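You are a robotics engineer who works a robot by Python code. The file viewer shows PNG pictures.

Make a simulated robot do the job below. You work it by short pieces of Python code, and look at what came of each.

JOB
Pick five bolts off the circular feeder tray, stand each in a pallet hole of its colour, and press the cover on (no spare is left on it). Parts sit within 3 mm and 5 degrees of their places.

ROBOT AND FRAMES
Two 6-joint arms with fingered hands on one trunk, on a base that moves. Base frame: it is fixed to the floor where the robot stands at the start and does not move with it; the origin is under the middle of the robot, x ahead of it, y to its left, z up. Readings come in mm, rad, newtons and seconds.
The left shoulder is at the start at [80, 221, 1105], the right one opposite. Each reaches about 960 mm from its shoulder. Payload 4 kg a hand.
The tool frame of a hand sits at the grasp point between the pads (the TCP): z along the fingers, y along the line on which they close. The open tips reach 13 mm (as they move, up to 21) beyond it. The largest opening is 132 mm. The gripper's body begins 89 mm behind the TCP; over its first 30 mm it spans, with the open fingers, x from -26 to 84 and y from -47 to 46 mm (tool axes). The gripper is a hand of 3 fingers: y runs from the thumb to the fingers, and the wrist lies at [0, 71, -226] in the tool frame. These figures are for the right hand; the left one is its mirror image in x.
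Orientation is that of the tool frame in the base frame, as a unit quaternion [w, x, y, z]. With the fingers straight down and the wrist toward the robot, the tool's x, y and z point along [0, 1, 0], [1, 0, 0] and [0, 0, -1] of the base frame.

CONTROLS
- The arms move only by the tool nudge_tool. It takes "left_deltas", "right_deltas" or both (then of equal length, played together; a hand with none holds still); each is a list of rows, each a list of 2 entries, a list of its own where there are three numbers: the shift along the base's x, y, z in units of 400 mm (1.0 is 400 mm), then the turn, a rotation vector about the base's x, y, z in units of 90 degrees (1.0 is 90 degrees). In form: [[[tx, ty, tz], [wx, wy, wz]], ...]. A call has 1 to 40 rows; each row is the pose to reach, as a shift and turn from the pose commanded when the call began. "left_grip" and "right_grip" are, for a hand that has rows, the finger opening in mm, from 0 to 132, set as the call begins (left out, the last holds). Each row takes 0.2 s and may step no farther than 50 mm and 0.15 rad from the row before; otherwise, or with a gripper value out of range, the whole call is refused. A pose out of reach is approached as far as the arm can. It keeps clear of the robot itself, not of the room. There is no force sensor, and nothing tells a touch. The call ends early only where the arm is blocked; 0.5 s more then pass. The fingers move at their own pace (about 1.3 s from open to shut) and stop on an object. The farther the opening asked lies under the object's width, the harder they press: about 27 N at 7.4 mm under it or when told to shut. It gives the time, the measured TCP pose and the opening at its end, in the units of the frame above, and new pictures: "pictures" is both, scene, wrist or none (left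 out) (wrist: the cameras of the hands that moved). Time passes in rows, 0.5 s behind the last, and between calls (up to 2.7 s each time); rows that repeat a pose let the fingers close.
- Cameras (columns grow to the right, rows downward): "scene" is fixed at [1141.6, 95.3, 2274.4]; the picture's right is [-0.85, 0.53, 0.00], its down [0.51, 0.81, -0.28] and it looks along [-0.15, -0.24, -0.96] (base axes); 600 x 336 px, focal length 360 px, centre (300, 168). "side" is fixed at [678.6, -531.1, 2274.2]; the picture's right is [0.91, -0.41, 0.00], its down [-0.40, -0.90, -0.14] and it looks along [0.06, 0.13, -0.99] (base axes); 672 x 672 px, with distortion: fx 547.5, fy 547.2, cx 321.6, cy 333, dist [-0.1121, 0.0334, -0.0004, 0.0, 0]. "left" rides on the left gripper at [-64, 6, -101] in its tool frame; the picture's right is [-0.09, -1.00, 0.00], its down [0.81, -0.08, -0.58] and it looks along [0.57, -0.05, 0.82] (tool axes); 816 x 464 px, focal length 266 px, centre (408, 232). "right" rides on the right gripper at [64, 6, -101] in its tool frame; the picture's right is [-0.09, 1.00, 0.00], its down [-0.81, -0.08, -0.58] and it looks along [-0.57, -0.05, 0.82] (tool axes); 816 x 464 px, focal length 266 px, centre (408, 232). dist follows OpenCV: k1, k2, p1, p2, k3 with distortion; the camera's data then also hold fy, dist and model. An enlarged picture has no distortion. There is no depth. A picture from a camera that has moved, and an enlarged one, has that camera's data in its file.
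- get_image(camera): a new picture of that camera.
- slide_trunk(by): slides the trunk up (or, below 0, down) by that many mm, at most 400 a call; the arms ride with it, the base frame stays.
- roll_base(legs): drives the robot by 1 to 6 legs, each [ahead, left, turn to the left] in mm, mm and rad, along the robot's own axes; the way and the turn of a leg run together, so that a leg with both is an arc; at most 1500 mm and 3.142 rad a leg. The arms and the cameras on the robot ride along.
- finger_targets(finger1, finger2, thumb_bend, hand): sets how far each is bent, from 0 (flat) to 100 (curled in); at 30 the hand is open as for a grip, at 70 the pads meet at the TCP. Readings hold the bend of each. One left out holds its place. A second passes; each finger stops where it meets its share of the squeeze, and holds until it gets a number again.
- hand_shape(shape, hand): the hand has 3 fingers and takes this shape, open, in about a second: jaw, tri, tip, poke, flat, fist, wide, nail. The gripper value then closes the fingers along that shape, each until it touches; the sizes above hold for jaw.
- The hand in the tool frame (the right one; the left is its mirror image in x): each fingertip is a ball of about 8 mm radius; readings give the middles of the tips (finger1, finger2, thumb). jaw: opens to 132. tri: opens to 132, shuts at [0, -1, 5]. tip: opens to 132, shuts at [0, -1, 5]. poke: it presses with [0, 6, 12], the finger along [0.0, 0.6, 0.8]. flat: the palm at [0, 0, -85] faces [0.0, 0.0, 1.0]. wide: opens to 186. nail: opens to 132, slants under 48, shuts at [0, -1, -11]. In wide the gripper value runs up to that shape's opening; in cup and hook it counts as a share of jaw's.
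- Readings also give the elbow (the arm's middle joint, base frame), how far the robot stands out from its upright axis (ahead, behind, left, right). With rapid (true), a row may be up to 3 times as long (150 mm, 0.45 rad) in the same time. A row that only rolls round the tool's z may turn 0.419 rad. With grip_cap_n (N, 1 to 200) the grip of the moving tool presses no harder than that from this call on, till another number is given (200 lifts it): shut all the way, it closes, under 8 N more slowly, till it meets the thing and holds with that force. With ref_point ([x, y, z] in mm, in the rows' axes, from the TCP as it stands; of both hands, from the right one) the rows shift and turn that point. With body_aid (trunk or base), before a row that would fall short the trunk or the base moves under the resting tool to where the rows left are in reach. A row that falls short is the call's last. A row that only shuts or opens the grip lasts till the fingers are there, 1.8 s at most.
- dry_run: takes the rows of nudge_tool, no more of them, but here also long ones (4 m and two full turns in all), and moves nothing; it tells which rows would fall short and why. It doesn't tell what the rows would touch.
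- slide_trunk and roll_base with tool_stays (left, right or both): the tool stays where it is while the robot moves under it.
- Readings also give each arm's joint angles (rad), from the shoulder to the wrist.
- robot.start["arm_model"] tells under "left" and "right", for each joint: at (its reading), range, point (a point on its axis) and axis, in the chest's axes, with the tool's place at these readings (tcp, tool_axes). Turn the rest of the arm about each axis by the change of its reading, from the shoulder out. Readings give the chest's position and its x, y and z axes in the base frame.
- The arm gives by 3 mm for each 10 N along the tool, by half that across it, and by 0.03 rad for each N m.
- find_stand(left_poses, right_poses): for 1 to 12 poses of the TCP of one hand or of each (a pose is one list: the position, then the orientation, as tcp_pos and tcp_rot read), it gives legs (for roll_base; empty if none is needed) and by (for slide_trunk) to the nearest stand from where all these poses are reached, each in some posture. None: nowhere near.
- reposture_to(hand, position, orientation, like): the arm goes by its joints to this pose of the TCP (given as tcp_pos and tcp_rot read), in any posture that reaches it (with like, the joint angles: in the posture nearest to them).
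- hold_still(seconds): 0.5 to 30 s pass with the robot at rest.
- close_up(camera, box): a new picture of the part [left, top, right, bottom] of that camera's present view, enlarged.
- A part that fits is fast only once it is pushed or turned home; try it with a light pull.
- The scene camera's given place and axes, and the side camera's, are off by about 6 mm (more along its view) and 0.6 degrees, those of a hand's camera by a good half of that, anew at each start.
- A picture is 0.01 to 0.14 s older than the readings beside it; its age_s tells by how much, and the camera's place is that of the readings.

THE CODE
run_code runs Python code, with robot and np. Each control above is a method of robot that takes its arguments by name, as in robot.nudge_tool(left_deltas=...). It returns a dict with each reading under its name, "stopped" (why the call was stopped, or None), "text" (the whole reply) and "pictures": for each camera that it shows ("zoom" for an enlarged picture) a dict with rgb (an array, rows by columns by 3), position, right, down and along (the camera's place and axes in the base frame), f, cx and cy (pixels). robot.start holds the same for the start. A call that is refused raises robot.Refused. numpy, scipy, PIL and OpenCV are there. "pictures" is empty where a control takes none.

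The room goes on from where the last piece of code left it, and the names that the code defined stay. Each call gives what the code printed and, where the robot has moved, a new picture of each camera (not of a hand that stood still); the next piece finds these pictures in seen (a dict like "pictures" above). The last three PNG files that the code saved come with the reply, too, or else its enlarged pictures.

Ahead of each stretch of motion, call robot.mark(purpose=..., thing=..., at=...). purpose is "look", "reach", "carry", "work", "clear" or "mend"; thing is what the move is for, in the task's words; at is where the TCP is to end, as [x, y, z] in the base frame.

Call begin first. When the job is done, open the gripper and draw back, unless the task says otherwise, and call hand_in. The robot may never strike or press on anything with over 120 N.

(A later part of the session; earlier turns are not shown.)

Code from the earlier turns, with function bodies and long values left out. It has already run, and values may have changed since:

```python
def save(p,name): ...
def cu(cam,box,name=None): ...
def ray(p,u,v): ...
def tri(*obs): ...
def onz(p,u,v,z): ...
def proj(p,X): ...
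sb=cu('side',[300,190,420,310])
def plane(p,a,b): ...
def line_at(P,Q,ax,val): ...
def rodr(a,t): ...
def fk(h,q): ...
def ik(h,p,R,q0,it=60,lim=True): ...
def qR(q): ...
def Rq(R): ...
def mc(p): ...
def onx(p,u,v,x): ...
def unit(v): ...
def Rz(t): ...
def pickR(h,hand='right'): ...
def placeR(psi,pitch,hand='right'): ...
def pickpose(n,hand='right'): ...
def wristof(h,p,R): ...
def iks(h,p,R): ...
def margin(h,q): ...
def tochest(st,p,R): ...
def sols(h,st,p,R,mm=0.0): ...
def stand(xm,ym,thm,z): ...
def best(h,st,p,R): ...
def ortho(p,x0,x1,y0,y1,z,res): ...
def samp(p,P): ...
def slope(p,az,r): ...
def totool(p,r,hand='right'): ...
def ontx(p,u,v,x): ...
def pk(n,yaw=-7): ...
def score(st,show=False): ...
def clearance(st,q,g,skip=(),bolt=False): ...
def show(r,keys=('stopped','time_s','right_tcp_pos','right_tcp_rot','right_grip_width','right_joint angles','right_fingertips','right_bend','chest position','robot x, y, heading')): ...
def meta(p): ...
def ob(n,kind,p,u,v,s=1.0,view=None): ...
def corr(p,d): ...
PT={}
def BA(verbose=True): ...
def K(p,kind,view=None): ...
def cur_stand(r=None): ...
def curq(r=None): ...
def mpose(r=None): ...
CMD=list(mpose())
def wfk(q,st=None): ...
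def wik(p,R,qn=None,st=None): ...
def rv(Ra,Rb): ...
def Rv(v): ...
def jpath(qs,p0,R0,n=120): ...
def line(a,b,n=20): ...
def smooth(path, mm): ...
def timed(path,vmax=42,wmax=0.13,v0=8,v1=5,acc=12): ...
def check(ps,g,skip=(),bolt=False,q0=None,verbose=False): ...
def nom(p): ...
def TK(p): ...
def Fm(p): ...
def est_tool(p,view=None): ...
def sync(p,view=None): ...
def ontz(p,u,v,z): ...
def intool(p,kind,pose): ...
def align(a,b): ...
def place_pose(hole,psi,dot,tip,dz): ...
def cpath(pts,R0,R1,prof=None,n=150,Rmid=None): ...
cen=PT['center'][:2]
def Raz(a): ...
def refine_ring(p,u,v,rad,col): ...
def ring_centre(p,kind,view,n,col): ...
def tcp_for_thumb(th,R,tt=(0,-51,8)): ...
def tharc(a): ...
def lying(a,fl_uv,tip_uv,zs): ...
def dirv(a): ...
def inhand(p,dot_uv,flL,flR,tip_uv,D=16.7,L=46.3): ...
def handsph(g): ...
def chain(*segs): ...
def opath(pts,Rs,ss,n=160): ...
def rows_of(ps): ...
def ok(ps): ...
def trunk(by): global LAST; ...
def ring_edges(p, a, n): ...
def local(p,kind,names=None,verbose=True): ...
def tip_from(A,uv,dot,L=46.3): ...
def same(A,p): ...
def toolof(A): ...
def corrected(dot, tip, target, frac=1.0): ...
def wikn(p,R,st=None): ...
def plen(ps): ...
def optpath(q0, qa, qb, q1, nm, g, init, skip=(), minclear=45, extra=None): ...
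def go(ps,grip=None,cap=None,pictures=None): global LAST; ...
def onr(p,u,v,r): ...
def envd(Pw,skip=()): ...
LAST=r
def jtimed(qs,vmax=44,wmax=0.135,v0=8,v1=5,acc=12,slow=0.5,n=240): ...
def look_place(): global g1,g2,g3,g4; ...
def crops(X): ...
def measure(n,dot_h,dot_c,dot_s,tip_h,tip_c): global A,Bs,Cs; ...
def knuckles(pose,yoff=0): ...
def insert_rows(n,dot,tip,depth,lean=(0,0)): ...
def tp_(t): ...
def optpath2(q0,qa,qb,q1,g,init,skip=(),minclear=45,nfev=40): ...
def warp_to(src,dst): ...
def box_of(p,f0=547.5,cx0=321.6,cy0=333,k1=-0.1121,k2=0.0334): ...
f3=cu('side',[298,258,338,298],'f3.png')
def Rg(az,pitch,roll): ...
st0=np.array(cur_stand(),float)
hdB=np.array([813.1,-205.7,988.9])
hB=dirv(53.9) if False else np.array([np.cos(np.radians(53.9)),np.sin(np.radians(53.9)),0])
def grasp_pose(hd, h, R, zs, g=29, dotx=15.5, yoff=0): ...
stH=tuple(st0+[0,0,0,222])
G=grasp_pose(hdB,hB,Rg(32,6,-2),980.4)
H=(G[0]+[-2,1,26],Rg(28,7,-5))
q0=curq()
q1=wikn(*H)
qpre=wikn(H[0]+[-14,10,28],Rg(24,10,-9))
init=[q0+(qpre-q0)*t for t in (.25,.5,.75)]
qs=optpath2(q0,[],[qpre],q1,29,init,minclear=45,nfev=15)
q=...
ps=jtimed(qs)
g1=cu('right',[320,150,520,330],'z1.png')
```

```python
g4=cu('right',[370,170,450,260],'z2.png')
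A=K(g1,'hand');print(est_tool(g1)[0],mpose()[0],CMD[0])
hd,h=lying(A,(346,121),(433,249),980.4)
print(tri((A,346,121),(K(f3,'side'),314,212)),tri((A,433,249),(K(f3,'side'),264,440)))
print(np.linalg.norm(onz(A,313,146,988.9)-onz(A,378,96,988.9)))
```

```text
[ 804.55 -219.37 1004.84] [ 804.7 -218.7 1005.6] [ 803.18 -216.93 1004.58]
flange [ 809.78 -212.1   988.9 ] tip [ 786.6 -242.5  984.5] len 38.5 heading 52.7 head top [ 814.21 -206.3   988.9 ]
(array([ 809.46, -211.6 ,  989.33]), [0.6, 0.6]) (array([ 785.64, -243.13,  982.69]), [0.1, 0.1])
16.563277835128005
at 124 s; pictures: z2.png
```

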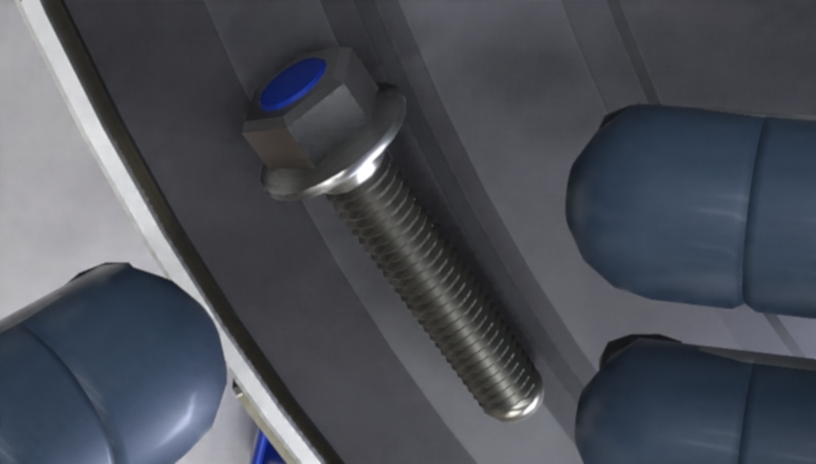

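```python
CMD[0]=(est_tool(g1)[0]+mpose()[0])/2
hdB=np.array([813.9,-206.2,988.9]);hB=np.array([np.cos(np.radians(53.3)),np.sin(np.radians(53.3)),0])
G=grasp_pose(hdB,hB,Rg(33,6,-2),980.4,dotx=15.5,yoff=0.5)
q=wikn(*G);print(G[0],q,margin('right',q),{n:(round(v[0],1),v[1]) for n,v in clearance(cur_stand(),q,29).items() if v[0]<40})
R0=CMD[1].copy();p0=CMD[0].copy();v=rv(G[1],R0)
ps=[]
for s,t in((.2,.3),(.48,.6),(.72,.85),(.88,.97),(.965,1)):
    p=p0+(G[0]-p0)*[min(1,t*1.2),min(1,t*1.2),s];ps.append((p,Rv(v*t)@R0))
check(ps,29,verbose=True)
if ok(ps):
    r=go(ps)
    g1=cu('right',[320,150,520,310],'z1.png');print(r['right_fingertips'])
```

```text
[ 805.57 -217.9   978.58] [ 1.02  0.2   1.42  0.59 -1.96  0.95] 0.045862685814886506 {'sensor': (np.float64(21.1), 17), 'ring': (np.float64(-0.1), 36), 'wall': (np.float64(2.1), 26), 'track': (np.float64(14.0), 25)}
0 [ 1.02  0.17  1.53  0.6  -1.96  1.04] [ 805. -219. 1000.]
1 [ 1.02  0.18  1.49  0.6  -1.96  1.01] [ 805. -218.  992.]
2 [ 1.02  0.19  1.45  0.6  -1.97  0.98] [ 806. -218.  986.]
3 [ 1.02  0.2   1.43  0.6  -1.97  0.96] [ 806. -218.  982.]
4 [ 1.02  0.2   1.42  0.59 -1.96  0.96] [ 806. -218.  980.]
rows 5 joint margin (np.float64(0.039), 2) max joint step 0.05 end q [ 1.02  0.2   1.42  0.59 -1.96  0.96] {'win': (55, 'row', 1, 'sph', 29), 'sensor': (21, 'row', 2, 'sph', 17), 'ring': (1, 'row', 4, 'sph', 36), 'wall': (3, 'row', 4, 'sph', 26), 'track': (14, 'row', 4, 'sph', 25), 'floor': (44, 'row', 4, 'sph', 19), 'drum': (41, 'row', 4, 'sph', 36)}
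every row is in reach
t 125.8 stopped None tcp [ 804.2 -216.9  980. ] err [-1.4  1.   0.5] rot err [-0.05 -0.24 -0.32] grip 29.6 q [ 1.02  0.19  1.45  0.6  -1.96  0.97] chest z 1585.6
[[12.4, 22.3, -10.1], [-11.6, 23.4, -11.2], [-0.6, -23.9, -12.1]]
at 126 s; pictures: scene, right, side, z1.png
```

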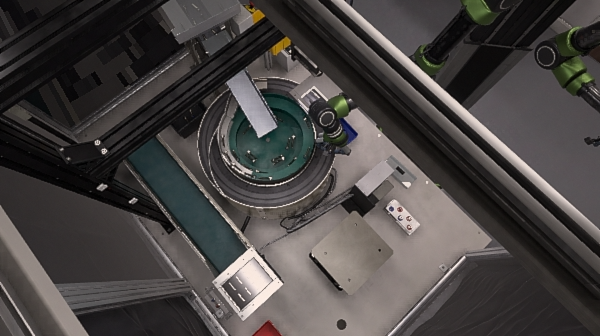

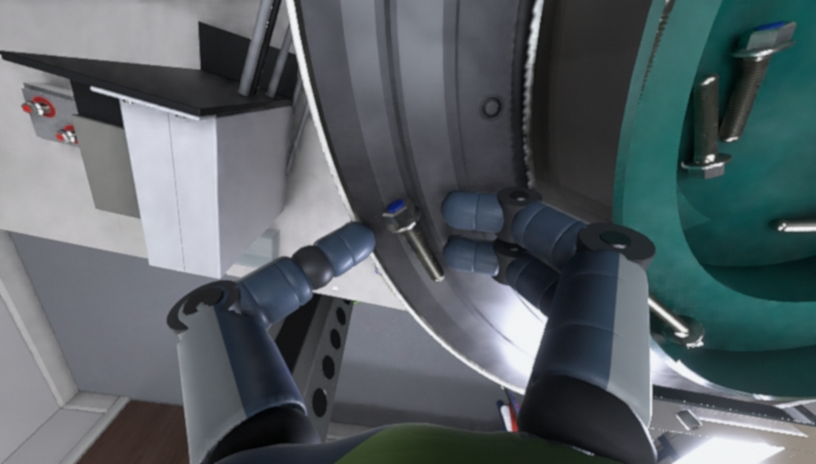

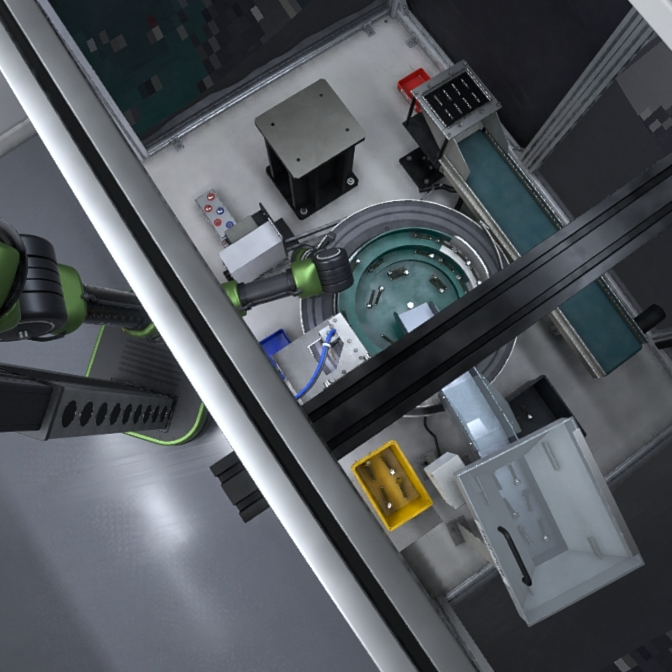

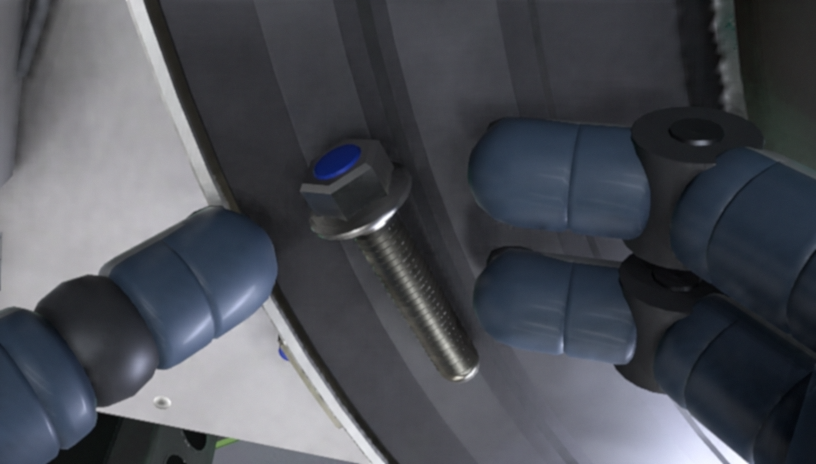

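```python
IHn=inhand(g1,(337,161),(311,227),(409,177),(462,366),D=16.45)
A=K(g1,'hand');print(est_tool(g1)[0],mpose()[0],CMD[0])
hd,h=lying(A,(360,202),(462,366),980.4)
print(tri((A,360,202),(K(f3,'side'),314,212)),tri((A,462,366),(K(f3,'side'),264,440)))
p,R=est_tool(g1);print('thumb r',np.linalg.norm((p+R@[0,-23.5,-11.5])[:2]-cen), R.T@(hd-p))
```

```text
dot [ 17.26  -3.3  -13.07] tip [-25.97  13.   -10.15] axis [-0.93  0.35  0.06]
[ 805.2  -215.55  981.51] [ 804.2 -216.9  980. ] [ 805.57 -217.9   979.51]
flange [ 809.16 -211.16  988.9 ] tip [ 786.31 -243.19  984.5 ] len 39.6 heading 54.5 head top [ 813.4  -205.22  988.9 ]
(array([ 809.12, -211.1 ,  988.93]), [0.1, 0.1]) (array([ 785.64, -243.45,  983.72]), [0.2, 0.2])
thumb r 268.0439685091905 [13.2  -4.03 -6.19]
at 126 s; pictures: none, as the robot has not moved
```

```python
xh=unit(CMD[1][:,0]*[1,1,0])
tg=(CMD[0]-0.9*xh+[0,0,-1.6],CMD[1]); r=go([tg])
r=go([tg]*2,grip=0,cap=5)
g1=cu('right',[320,150,520,310],'z1.png');print(r['right_fingertips'])
```

```text
t 126.5 stopped None tcp [ 803.6 -214.8  979.8] err [-1.2  3.6  1.9] rot err [-0.05 -0.24 -0.32] grip 29.7 q [ 1.02  0.19  1.44  0.6  -1.96  0.96] chest z 1585.7
t 128.0 stopped None tcp [ 803.7 -214.9  979.3] err [-1.1  3.5  1.4] rot err [-0.16 -0.27 -0.21] grip 7.4 q [ 1.02  0.19  1.44  0.6  -1.96  0.96] chest z 1585.6
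[[12.0, 10.9, -10.9], [-12.2, 8.9, -11.2], [0.0, -13.1, -12.6]]
at 128 s; pictures: scene, right, side, z1.png
```

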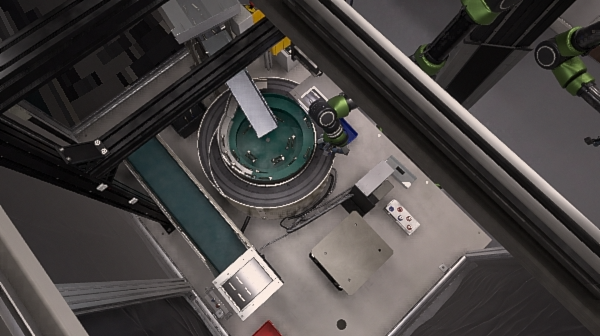

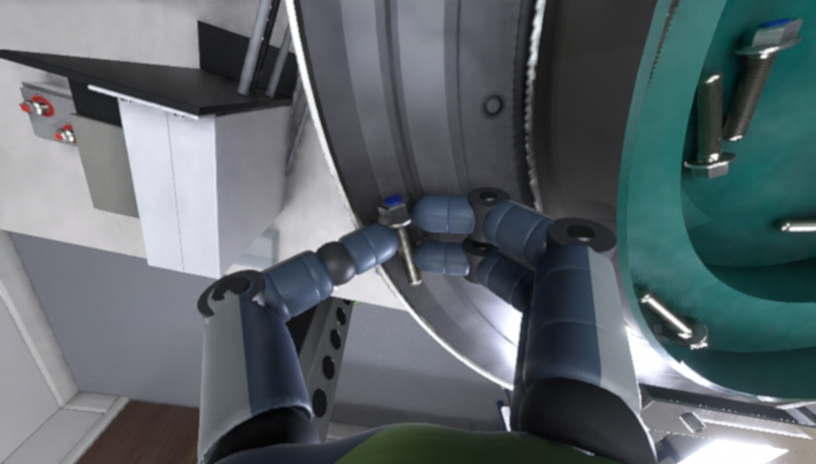

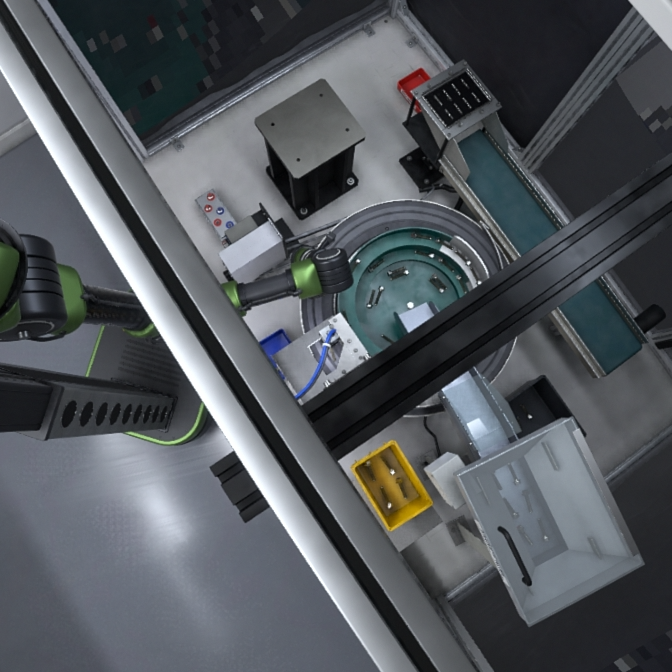

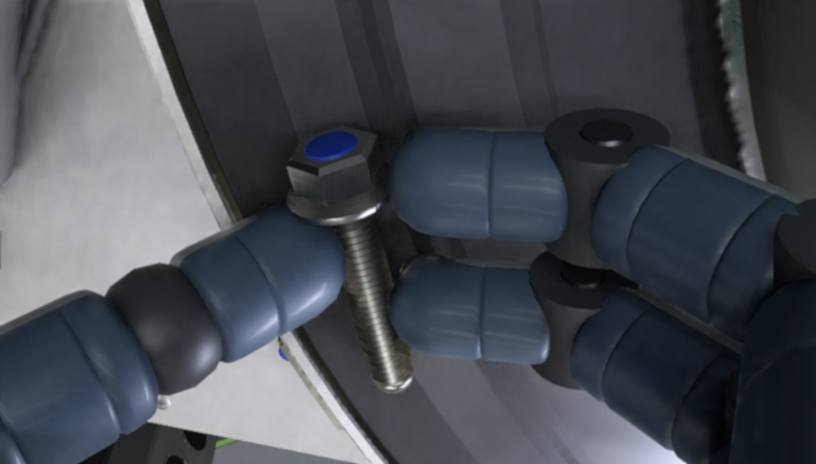

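```python
IHn=inhand(g1,(331,146),(286,201),(388,190),(394,378),D=16.45)
T=TK(g1);print(onz(T,331,146,-9),onz(T,337,196,-8.5),onz(T,394,378,-8))
robot.mark(purpose='carry',thing='blue bolt',at=list(map(float,(PT['Bend']+[0,0,35]).round())))
R0=CMD[1].copy();v=rv(Rg(29,7,-4),R0)
ps=[(CMD[0]+[0,0,z],Rv(v*t)@R0) for z,t in ((2,0),(5,.1),(10,.35),(16,.68),(22,1))]
check(ps,8,bolt=True)
if ok(ps):
    r=go(ps)
g1=cu('right',[320,150,520,310],'z1.png');print(r['right_fingertips'])
```

```text
dot [13.72 -5.03 -1.82] tip [-32.    1.   -5.9] axis [-0.99  0.13 -0.09]
[17.5  -4.27 -9.  ] [ 8.88 -4.45 -8.5 ] [-29.89   1.11  -8.  ]
rows 5 joint margin (np.float64(0.04), 1) max joint step 0.03 end q [ 1.02  0.16  1.54  0.61 -1.95  1.05] {'win': (58, 'row', 2, 'sph', 29), 'sensor': (20, 'row', 0, 'sph', 17), 'ring': (-15, 'row', 0, 'sph', 53), 'wall': (6, 'row', 0, 'sph', 20), 'track': (19, 'row', 0, 'sph', 23), 'floor': (47, 'row', 0, 'sph', 19), 'drum': (25, 'row', 0, 'sph', 53)}
every row is in reach
t 129.5 stopped None tcp [ 803.  -216.7  999.9] err [-1.8  1.7 -0. ] rot err [ 0.36 -0.29  0.07] grip 0.1 q [ 1.02  0.15  1.55  0.61 -1.96  1.05] chest z 1585.6
[[11.4, 4.4, -10.9], [-12.0, 4.4, -11.3], [-0.2, -7.0, -12.0]]
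at 130 s; pictures: scene, right, side, z1.png
```

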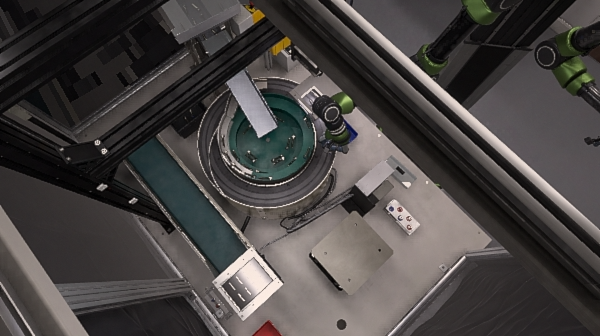

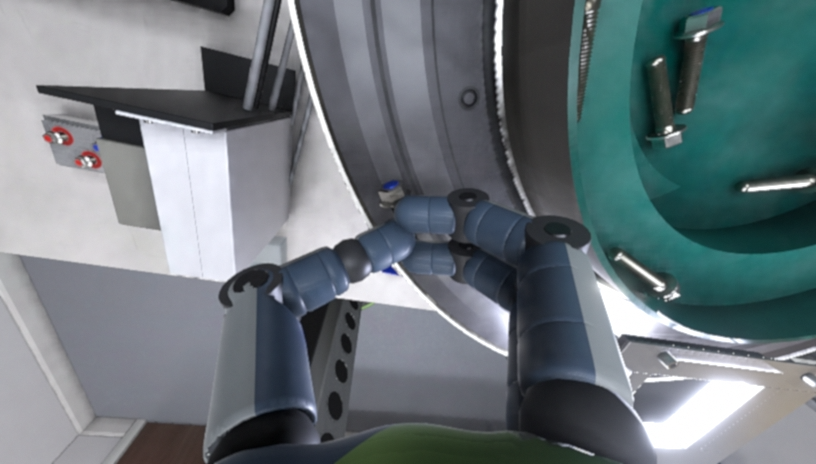

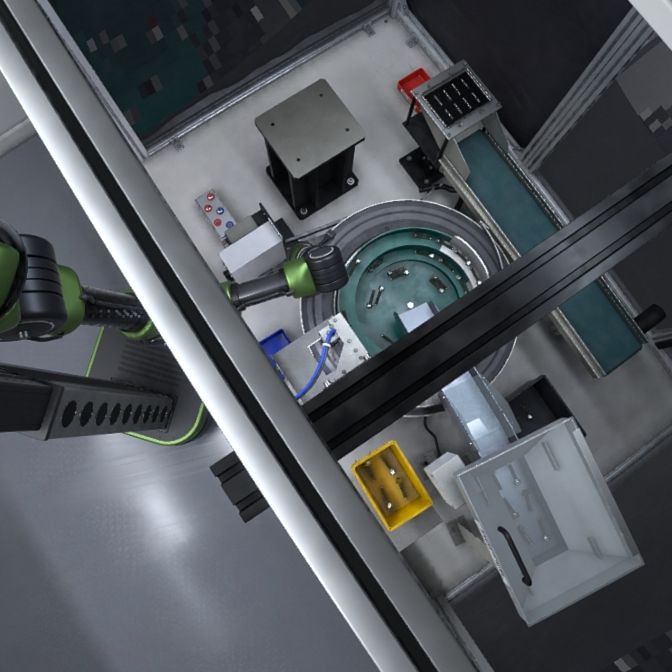

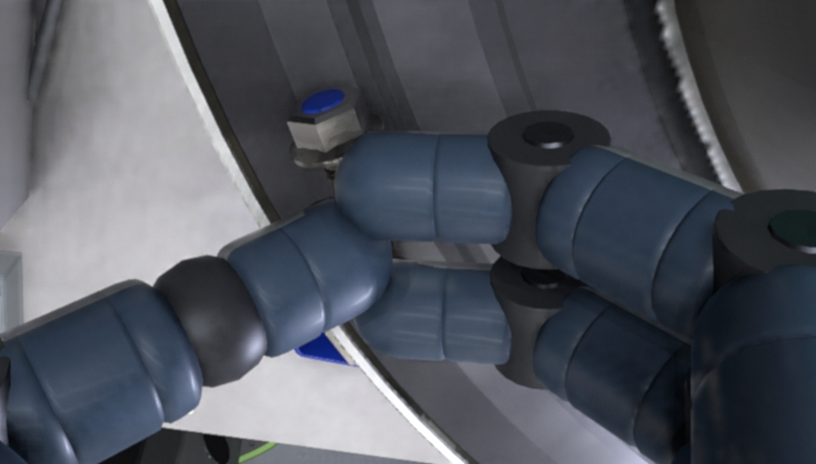

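```python
robot.mark(purpose='mend',thing='blue bolt',at=list(map(float,G[0].round())))
r=go([tuple(CMD)],grip=22)
g1=cu('right',[320,150,520,310],'z1.png');g4=cu('right',[360,165,440,265],'z2.png');g5=cu('right',[400,60,720,330],'z3.png')
```

```text
t 131.4 stopped None tcp [ 803.1 -216.7  999.6] err [-1.7  1.7 -0.3] rot err [ 0.22 -0.21  0.06] grip 21.4 q [ 1.02  0.15  1.55  0.61 -1.96  1.05] chest z 1585.6
at 131 s; pictures: scene, right, side, z1.png, z2.png, z3.png
```

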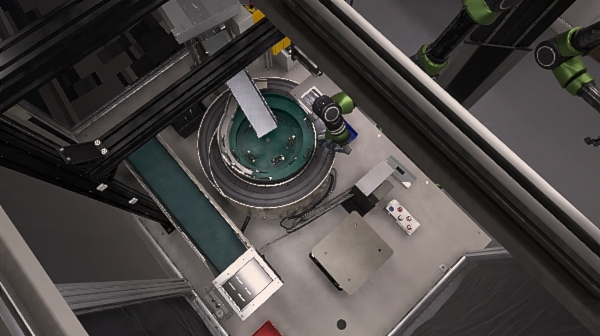

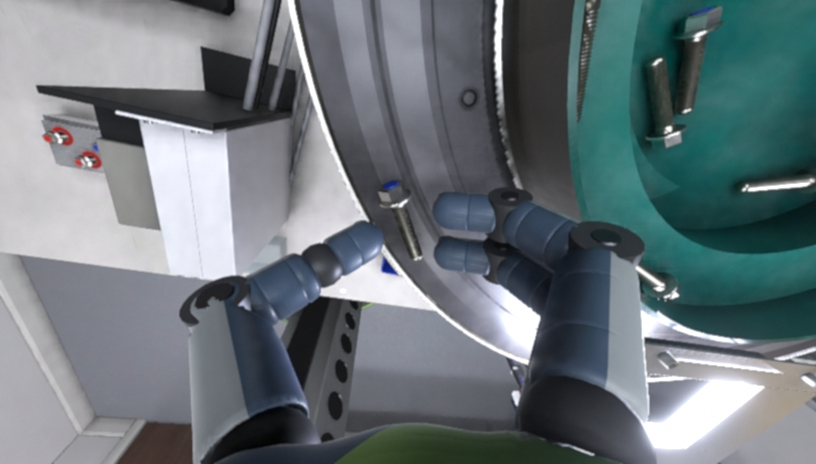

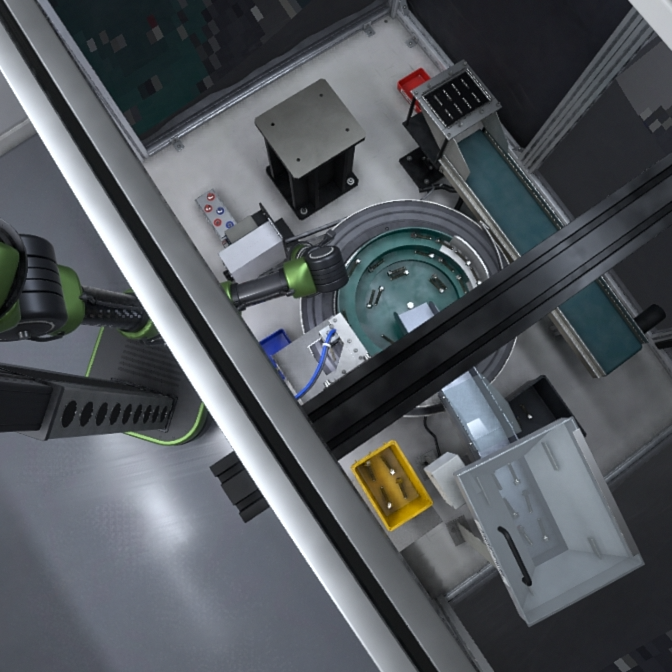

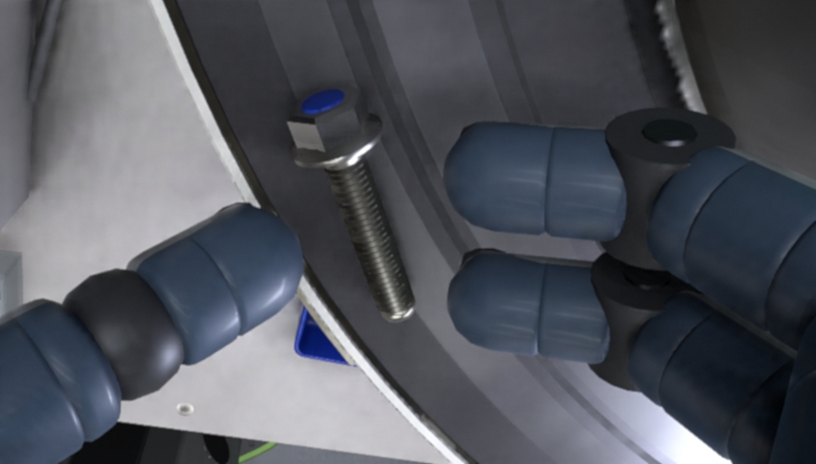

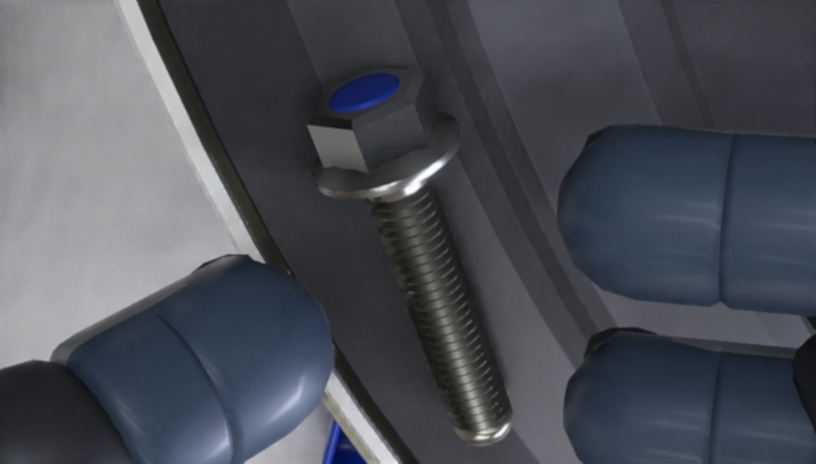

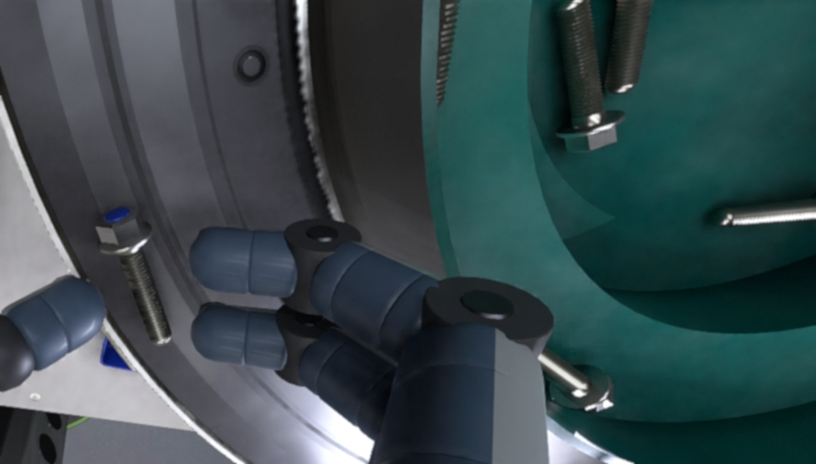

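```python
A4=K(g4,'hand');A5=K(g5,'hand');print(est_tool(g4)[0],est_tool(g5)[0],mpose()[0],CMD[0])
print('flange width',np.linalg.norm(onz(A4,312,178,988.9)-onz(A4,461,128,988.9)))
hd,h=lying(A4,(386,153),(485,426),980.4)
from scipy.optimize import brentq
for uv in ((425,0),(421,100),(428,200),(441,275)):
    for rr in (179,181):
        z=brentq(lambda z:np.linalg.norm(onz(A5,*uv,z)[:2]-cen)-rr,985,1060);X=onz(A5,*uv,z);print(uv,rr,X,np.degrees(np.arctan2(*(X[:2]-cen)[::-1])).round(1))
for uv in ((303,50),(312,150),(335,215)):
    X=onz(A5,*uv,980.4);print('inner',np.linalg.norm(X[:2]-cen))
for uv in ((10,120),(70,270),(140,380)):
    X=onz(A5,*uv,980.4);print('rim',np.linalg.norm(X[:2]-cen))
```

```text
[ 803.53 -215.61 1000.2 ] [ 803.53 -215.61 1000.2 ] [ 803.1 -216.7  999.6] [ 804.82 -218.39  999.91]
flange width 16.864268283710928
flange [ 809.34 -207.11  988.9 ] tip [ 779.32 -232.59  984.5 ] len 39.6 heading 40.3 head top [ 814.9  -202.39  988.9 ]
(425, 0) 179 [ 881.53 -235.76 1019.37] 124.7
(425, 0) 181 [ 880.43 -234.08 1022.72] 124.7
(421, 100) 179 [ 867.87 -246.23 1018.96] 130.2
(421, 100) 181 [ 867.24 -244.14 1022.39] 130.0
(428, 200) 179 [ 852.16 -261.26 1018.57] 137.2
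(428, 200) 181 [ 852.09 -258.4  1022.31] 136.6
(441, 275) 179 [ 838.43 -278.02 1016.81] 144.1
(441, 275) 181 [ 838.99 -273.9  1021.27] 143.0
inner 187.3268288626935
inner 188.46703714562744
inner 187.00756709025262
rim 267.2359430216819
rim 268.82804363519347
rim 270.32980545396805
at 131 s; pictures: none, as the robot has not moved
```

```python
from scipy.ndimage import map_coordinates
As=K(sb,'side');im=np.asarray(sb['rgb']).astype(float)
for az in (125,131,137,143):
    rs=np.arange(172,188,1.0);out=[]
    for rr in rs:
        X=np.r_[cen+rr*np.array([np.cos(np.radians(az)),np.sin(np.radians(az))]),1020];u,v=proj(As,X)
        out.append([int(map_coordinates(im[:,:,c],[[v],[u]],order=1)[0]) for c in (0,1)])
    print(az,[f'{int(r_)}:{a}/{b}' for r_,(a,b) in zip(rs,out)])
```

```text
125 ['172:46/61', '173:47/61', '174:33/48', '175:39/58', '176:46/69', '177:117/148', '178:117/147', '179:128/156', '180:91/105', '181:254/254', '182:254/255', '183:168/173', '184:62/66', '185:61/66', '186:60/65', '187:48/51']
131 ['172:51/67', '173:47/62', '174:40/58', '175:19/48', '176:47/79', '177:113/146', '178:113/147', '179:107/131', '180:41/47', '181:83/89', '182:254/254', '183:253/255', '184:148/153', '185:57/58', '186:59/62', '187:56/59']
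137 ['172:50/70', '173:47/65', '174:48/67', '175:20/49', '176:56/91', '177:104/141', '178:104/142', '179:83/108', '180:21/26', '181:33/37', '182:98/105', '183:254/255', '184:254/255', '185:126/130', '186:51/53', '187:56/59']
143 ['172:59/79', '173:58/78', '174:55/74', '175:46/68', '176:84/117', '177:98/135', '178:100/137', '179:56/77', '180:6/10', '181:12/15', '182:15/22', '183:122/132', '184:252/254', '185:176/182', '186:35/40', '187:45/48']
at 131 s; pictures: none, as the robot has not moved
```

```python
CMD[0]=(est_tool(g4)[0]+mpose()[0])/2
hdB=hd+(CMD[0]-est_tool(g4)[0])*[1,1,0];hB=h
for az,pi_,ro in ((27,0,0),(28,2,0),(30,2,-1),(30,3,-1),(31,3,-1.5)):
    G=grasp_pose(hdB,hB,Rg(az,pi_,ro),980.4,g=21.5,dotx=14,yoff=1.0)
    q=wikn(*G);print(az,pi_,ro,G[0],round(margin('right',q),3),{n:(round(float(v[0]),1),v[1]) for n,v in clearance(cur_stand(),q,21.5).items() if v[0]<30},'thumb r',np.linalg.norm((G[0]+G[1]@[0,-19.5,-11.5])[:2]-cen).round(1))
print(curq(),LAST['right_joint angles'])
```

```text
27 0 0 [ 803.56 -211.1   977.7 ] 0.048 {'ring': (-0.1, 36), 'wall': (4.6, 20), 'track': (17.6, 23)} thumb r 267.2
28 2 0 [ 803.89 -210.93  977.71] 0.054 {'ring': (-0.1, 36), 'wall': (5.1, 20), 'track': (18.0, 23)} thumb r 267.4
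30 2 -1 [ 803.95 -211.1   978.05] 0.043 {'ring': (-0.1, 36), 'wall': (6.0, 20), 'track': (18.7, 23)} thumb r 267.5
30 3 -1 [ 804.13 -211.    978.06] 0.05 {'ring': (-0.1, 36), 'wall': (6.3, 20), 'track': (18.9, 23)} thumb r 267.5
31 3 -1.5 [ 804.16 -211.09  978.23] 0.045 {'ring': (-0.1, 36), 'wall': (6.9, 20), 'track': (19.3, 23)} thumb r 267.6
[ 1.02  0.15  1.55  0.61 -1.96  1.05] [1.021, 0.155, 0.0, 1.553, 0.614, -1.958, 1.052]
at 131 s; pictures: none, as the robot has not moved
```

```python
G=grasp_pose(hdB,hB,Rg(29,2,-0.5),980.4,g=21.5,dotx=14,yoff=0.3);G[0][2]-=0.6
R0=CMD[1].copy();p0=CMD[0].copy();v=rv(G[1],R0)
ps=[]
for s,t in((.22,.3),(.5,.58),(.75,.82),(.92,.96),(1,1)):
    p=p0+(G[0]-p0)*[min(1,t*1.5),min(1,t*1.5),s];ps.append((p,Rv(v*t)@R0))
check(ps,21.5,verbose=True)
if ok(ps):
    robot.mark(purpose='mend',thing='blue bolt',at=list(map(float,G[0].round())))
    r=go(ps)
    g1=cu('right',[320,150,520,310],'z1.png');g4=cu('right',[360,180,440,290],'z2.png');print(r['right_fingertips'])
    print(est_tool(g1)[0])
```

```text
0 [ 1.01  0.18  1.5   0.61 -1.96  1.06] [ 804. -214.  995.]
1 [ 1.01  0.2   1.45  0.61 -1.96  1.07] [ 804. -212.  989.]
2 [ 1.    0.22  1.41  0.61 -1.96  1.07] [ 804. -212.  983.]
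3 [ 1.    0.23  1.39  0.61 -1.96  1.07] [ 804. -212.  979.]
4 [ 1.    0.23  1.38  0.61 -1.96  1.07] [ 804. -212.  977.]
rows 5 joint margin (np.float64(0.047), 1) max joint step 0.05 end q [ 1.    0.23  1.38  0.61 -1.96  1.07] {'sensor': (26, 'row', 0, 'sph', 17), 'ring': (-1, 'row', 4, 'sph', 36), 'wall': (5, 'row', 4, 'sph', 20), 'track': (17, 'row', 4, 'sph', 23), 'drum': (40, 'row', 4, 'sph', 36), 'floor': (44, 'row', 4, 'sph', 19)}
every row is in reach
t 132.7 stopped None tcp [ 804.2 -211.3  978.2] err [-0.1  0.3  0.9] rot err [ 0.07 -0.34 -0.28] grip 22.0 q [ 1.01  0.22  1.4   0.62 -1.96  1.07] chest z 1585.6
[[11.7, 18.6, -10.8], [-11.9, 18.9, -10.6], [0.5, -20.1, -11.6]]
[ 804.87 -211.26  979.08]
at 133 s; pictures: scene, right, side, z1.png, z2.png
```

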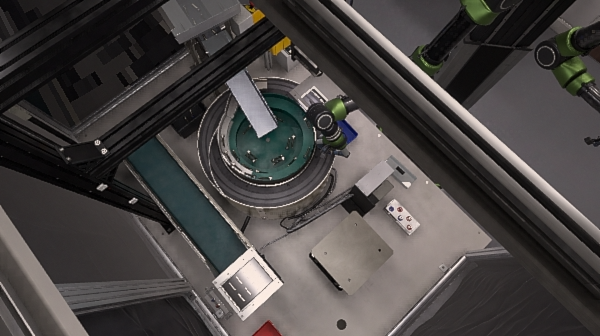

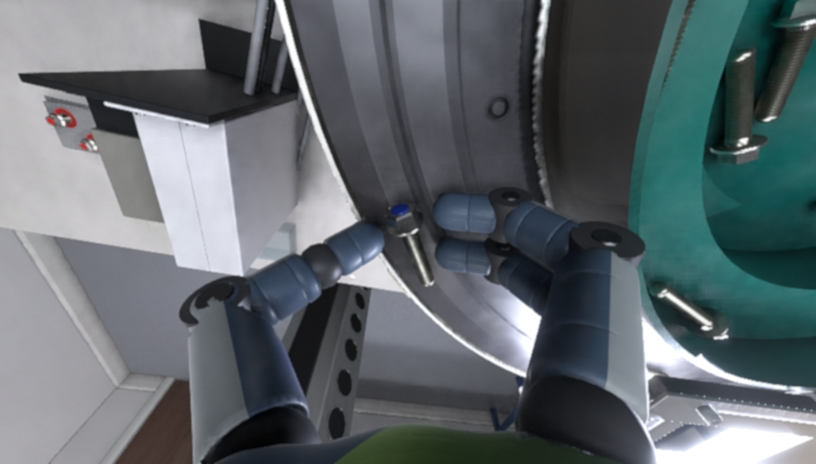

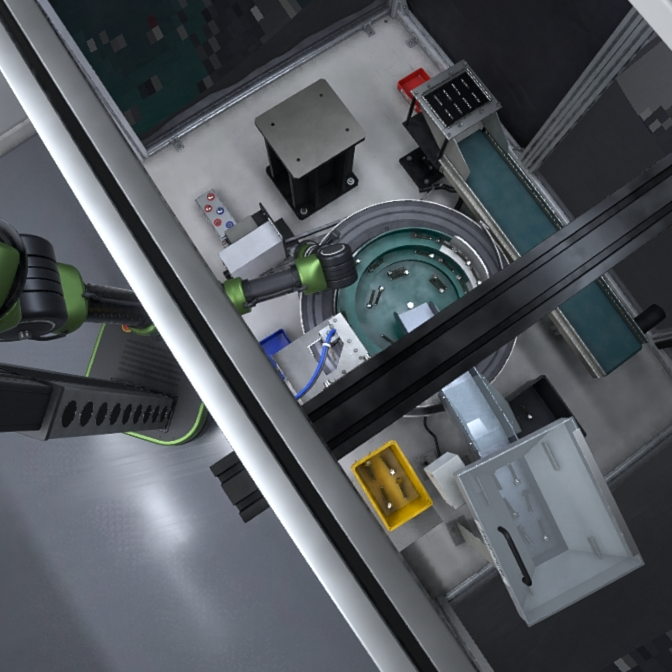

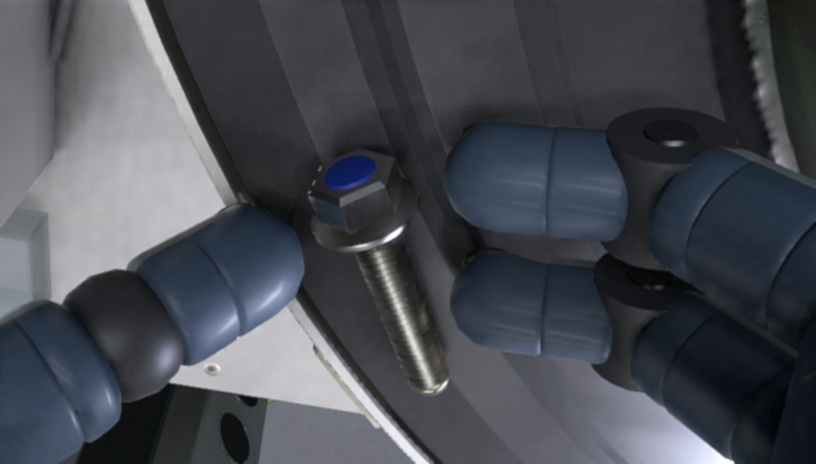

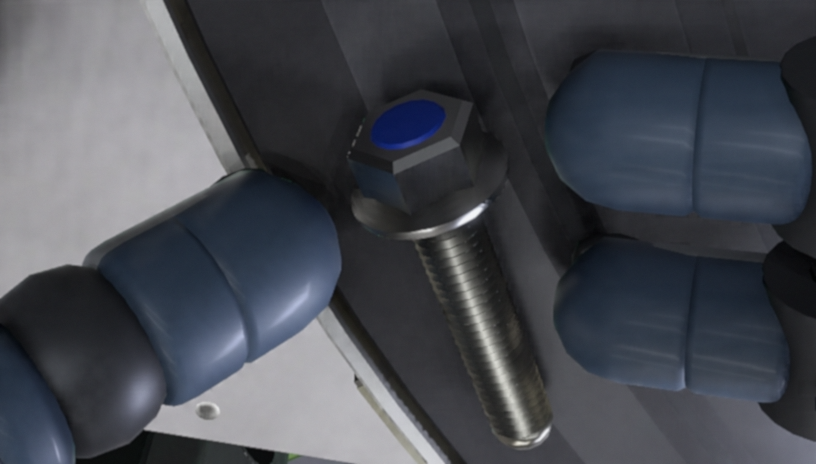

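```python
r=go([tuple(CMD)]*2,grip=0,cap=5)
g1=cu('right',[320,150,520,310],'z1.png');g4=cu('right',[360,180,440,290],'z2.png');print(r['right_fingertips'])
```

```text
t 134.1 stopped None tcp [ 804.  -211.4  977.7] err [-0.3  0.2  0.4] rot err [ 0.07 -0.34 -0.28] grip 7.9 q [ 1.01  0.22  1.4   0.62 -1.96  1.07] chest z 1585.6
[[10.7, 12.9, -11.3], [-11.2, 7.2, -12.2], [-0.4, -13.8, -13.0]]
at 134 s; pictures: scene, right, side, z1.png, z2.png
```

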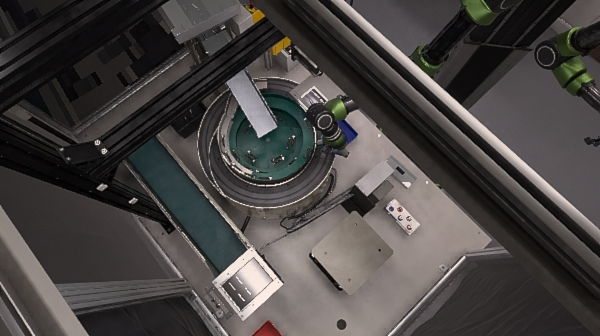

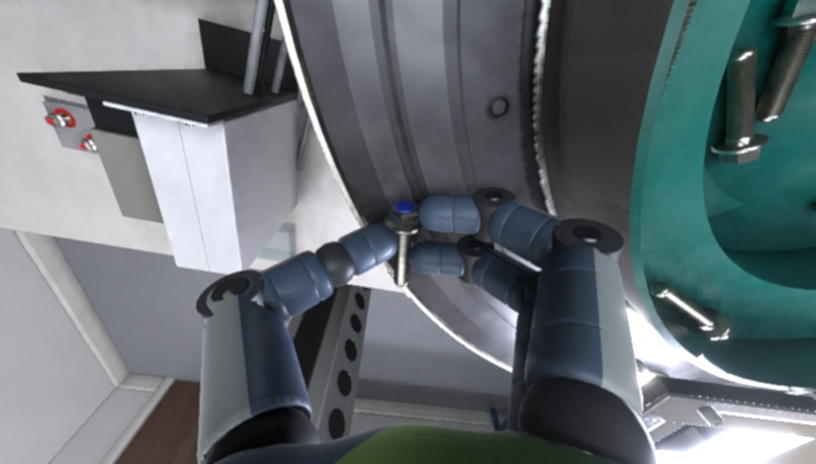

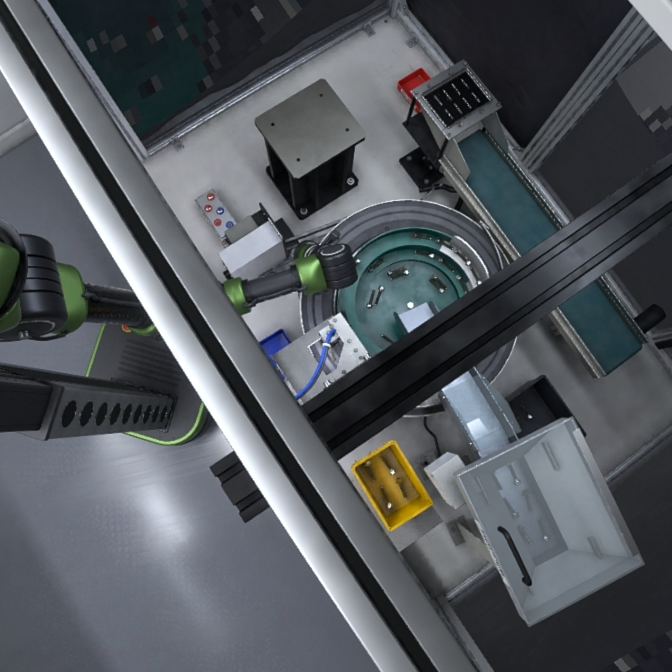

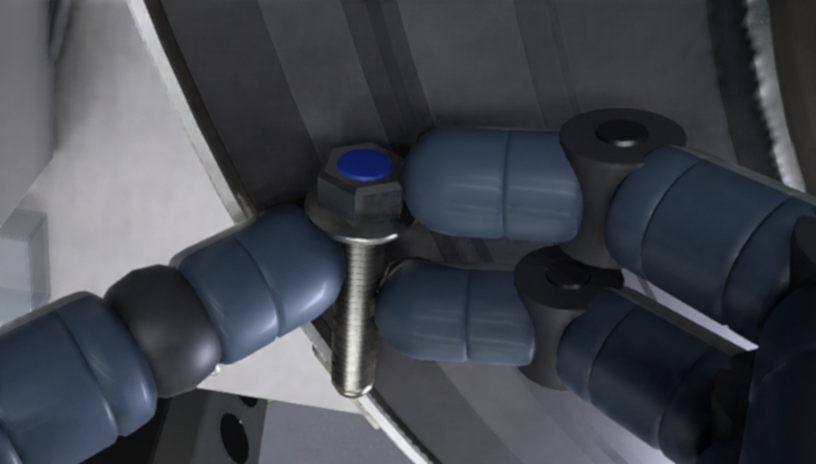

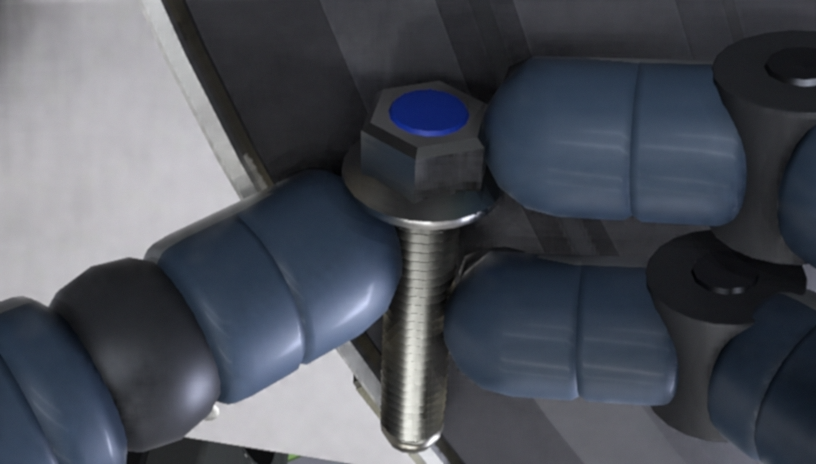

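```python
robot.mark(purpose='carry',thing='blue bolt',at=list(map(float,(PT['Bend']+[0,0,35]).round())))
R0=CMD[1].copy();v=rv(Rg(27,4,-3),R0)
ps=[(CMD[0]+[0,0,z],Rv(v*t)@R0) for z,t in ((2,0),(5,0),(10,.25),(16,.62),(22,1))]
check(ps,8,bolt=True)
if ok(ps):
    r=go(ps)
g1=cu('right',[320,150,520,310],'z1.png');g4=cu('right',[365,180,445,310],'z2.png');print(r['right_fingertips'])
```

```text
rows 5 joint margin (np.float64(0.037), 1) max joint step 0.04 end q [ 1.    0.19  1.5   0.61 -1.96  1.12] {'sensor': (32, 'row', 3, 'sph', 17), 'ring': (-14, 'row', 0, 'sph', 53), 'wall': (7, 'row', 0, 'sph', 20), 'track': (21, 'row', 0, 'sph', 26), 'floor': (47, 'row', 0, 'sph', 19), 'drum': (27, 'row', 0, 'sph', 53)}
every row is in reach
t 135.6 stopped None tcp [ 804.6 -211.9 1000.9] err [ 0.3 -0.3  1.6] rot err [ 0.12 -0.32 -0.15] grip 7.7 q [ 1.    0.18  1.52  0.62 -1.96  1.12] chest z 1585.6
[[10.7, 12.9, -11.3], [-11.2, 7.2, -12.2], [-0.4, -13.8, -13.0]]
at 136 s; pictures: scene, right, side, z1.png, z2.png
```

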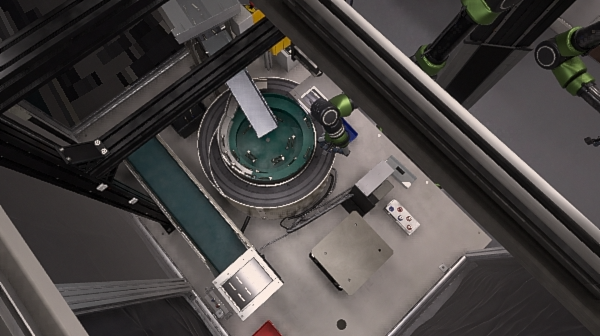

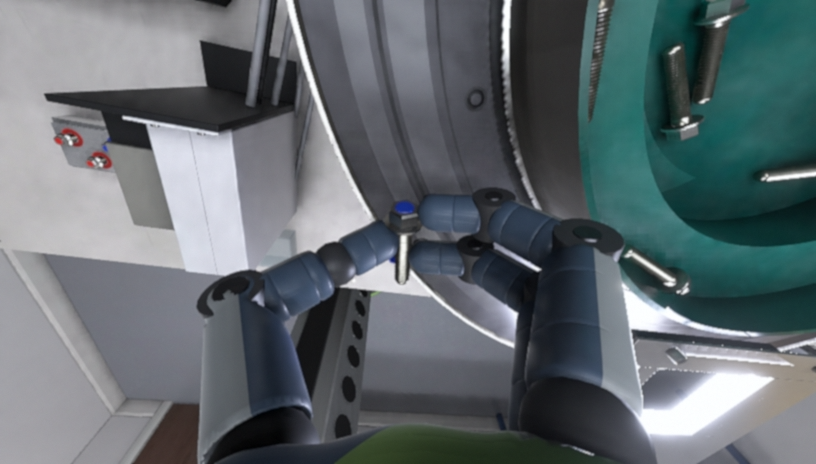

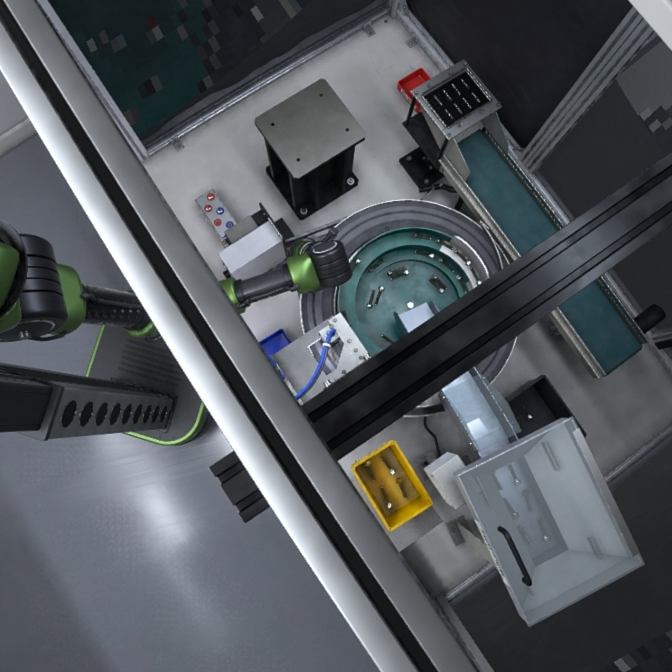

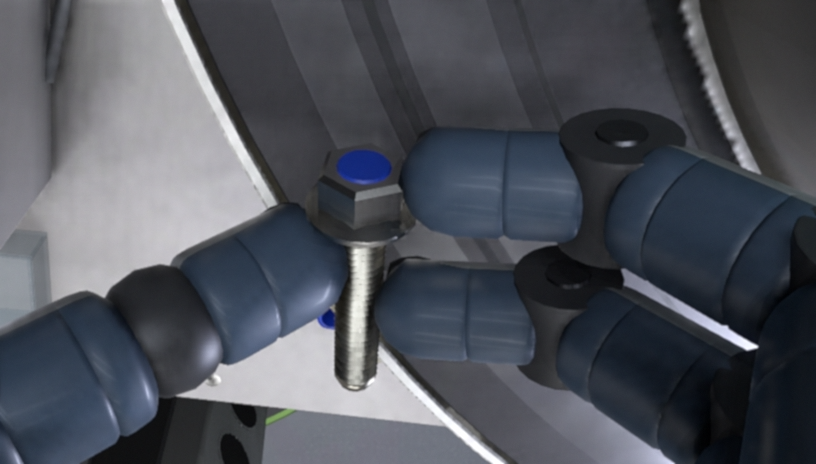

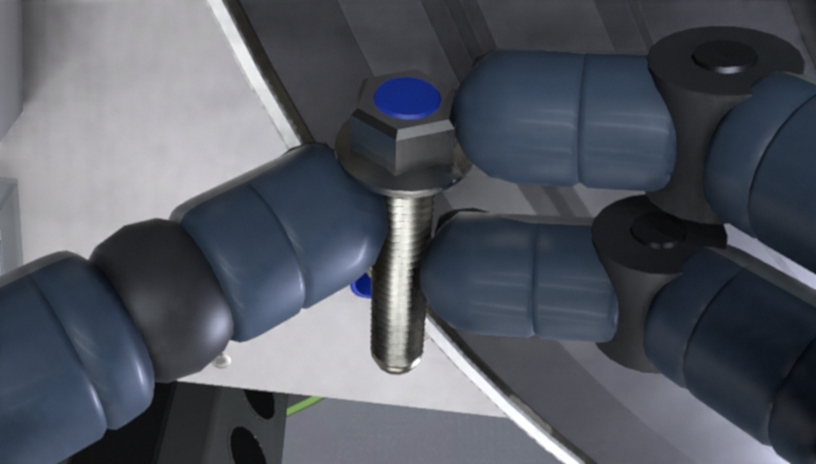

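```python
T=TK(g4);dot=onz(T,407,98,-10.0);o,d=ray(T,398,361);b=(o-dot)@d;t=-b+np.sqrt(b*b-((o-dot)@(o-dot)-46.5**2));IH=[dot,o+t*d];print(IH,unit(IH[1]-IH[0]))
inhand(g4,(407,98),(335,150),(473,150),(398,361),D=16.45)
st0=np.array(cur_stand(),float)
for cz in (1365,1385,1410,1440,1470):
    st=tuple(np.r_[st0[:3],cz])
    for psi in (-10,-5,0,5):
        X=place_pose(PT['Bend'],psi,*IH,-9);q=wik(*X,None,st)
        if q is None: print(cz,psi,'none');continue
        print(cz,psi,q,round(margin('right',q),2),{n:(round(v[0]),v[1]) for n,v in clearance(st,q,24).items() if v[0]<30 and n not in('heads','pallet','table')})
print(knuckles(X))
```

```text
[array([ 14.32,   0.06, -10.  ]), array([-31.66,  -5.79,  -6.19])] [-0.99 -0.13  0.08]
dot [ 15.1    0.15 -11.38] tip [-30.65  -5.67  -7.19] axis [-0.99 -0.13  0.09]
1365 -10 [-0.47 -0.04  1.    1.23  0.89  0.63] 0.97 {'grey': (18, 34), 'cover': (-8, 17)}
1365 -5 [-0.44 -0.09  1.06  1.14  0.8   0.67] 1.02 {'grey': (13, 32), 'cover': (-16, 17)}
1365 0 [-0.4  -0.13  1.1   1.01  0.71  0.74] 1.02 {'grey': (9, 35), 'cover': (-18, 17)}
1365 5 [-0.35 -0.17  1.14  0.84  0.62  0.86] 0.98 {'grey': (4, 35), 'cover': (-22, 52)}
1385 -10 [-0.47  0.02  0.86  1.17  0.92  0.73] 0.83 {'grey': (18, 34), 'cover': (-8, 17)}
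1385 -5 [-0.44 -0.04  0.92  1.07  0.84  0.77] 0.89 {'grey': (13, 32), 'cover': (-16, 17)}
1385 0 [-0.4  -0.08  0.97  0.94  0.76  0.84] 0.94 {'grey': (9, 35), 'cover': (-18, 17)}
1385 5 [-0.35 -0.13  1.01  0.77  0.67  0.95] 0.98 {'grey': (4, 35), 'cover': (-22, 52)}
1410 -10 [-0.47  0.12  0.62  1.08  0.99  0.89] 0.58 {'grey': (18, 34), 'cover': (-8, 17)}
1410 -5 [-0.44  0.05  0.7   0.98  0.91  0.91] 0.67 {'grey': (13, 32), 'cover': (-16, 17)}
1410 0 [-0.4  -0.    0.77  0.85  0.83  0.97] 0.74 {'grey': (9, 35), 'cover': (-18, 17)}
1410 5 [-0.35 -0.05  0.82  0.68  0.76  1.06] 0.79 {'grey': (4, 35), 'cover': (-22, 52)}
1440 -10 none
1440 -5 none
1440 0 none
1440 5 [-0.35  0.11  0.45  0.57  0.93  1.23] 0.42 {'grey': (4, 35), 'cover': (-22, 52)}
1470 -10 none
1470 -5 none
1470 0 none
1470 5 none
[ 5.1  7.  10.2  9.7  6.   8.6 10.   7.8  9.4]
at 136 s; pictures: none, as the robot has not moved
```

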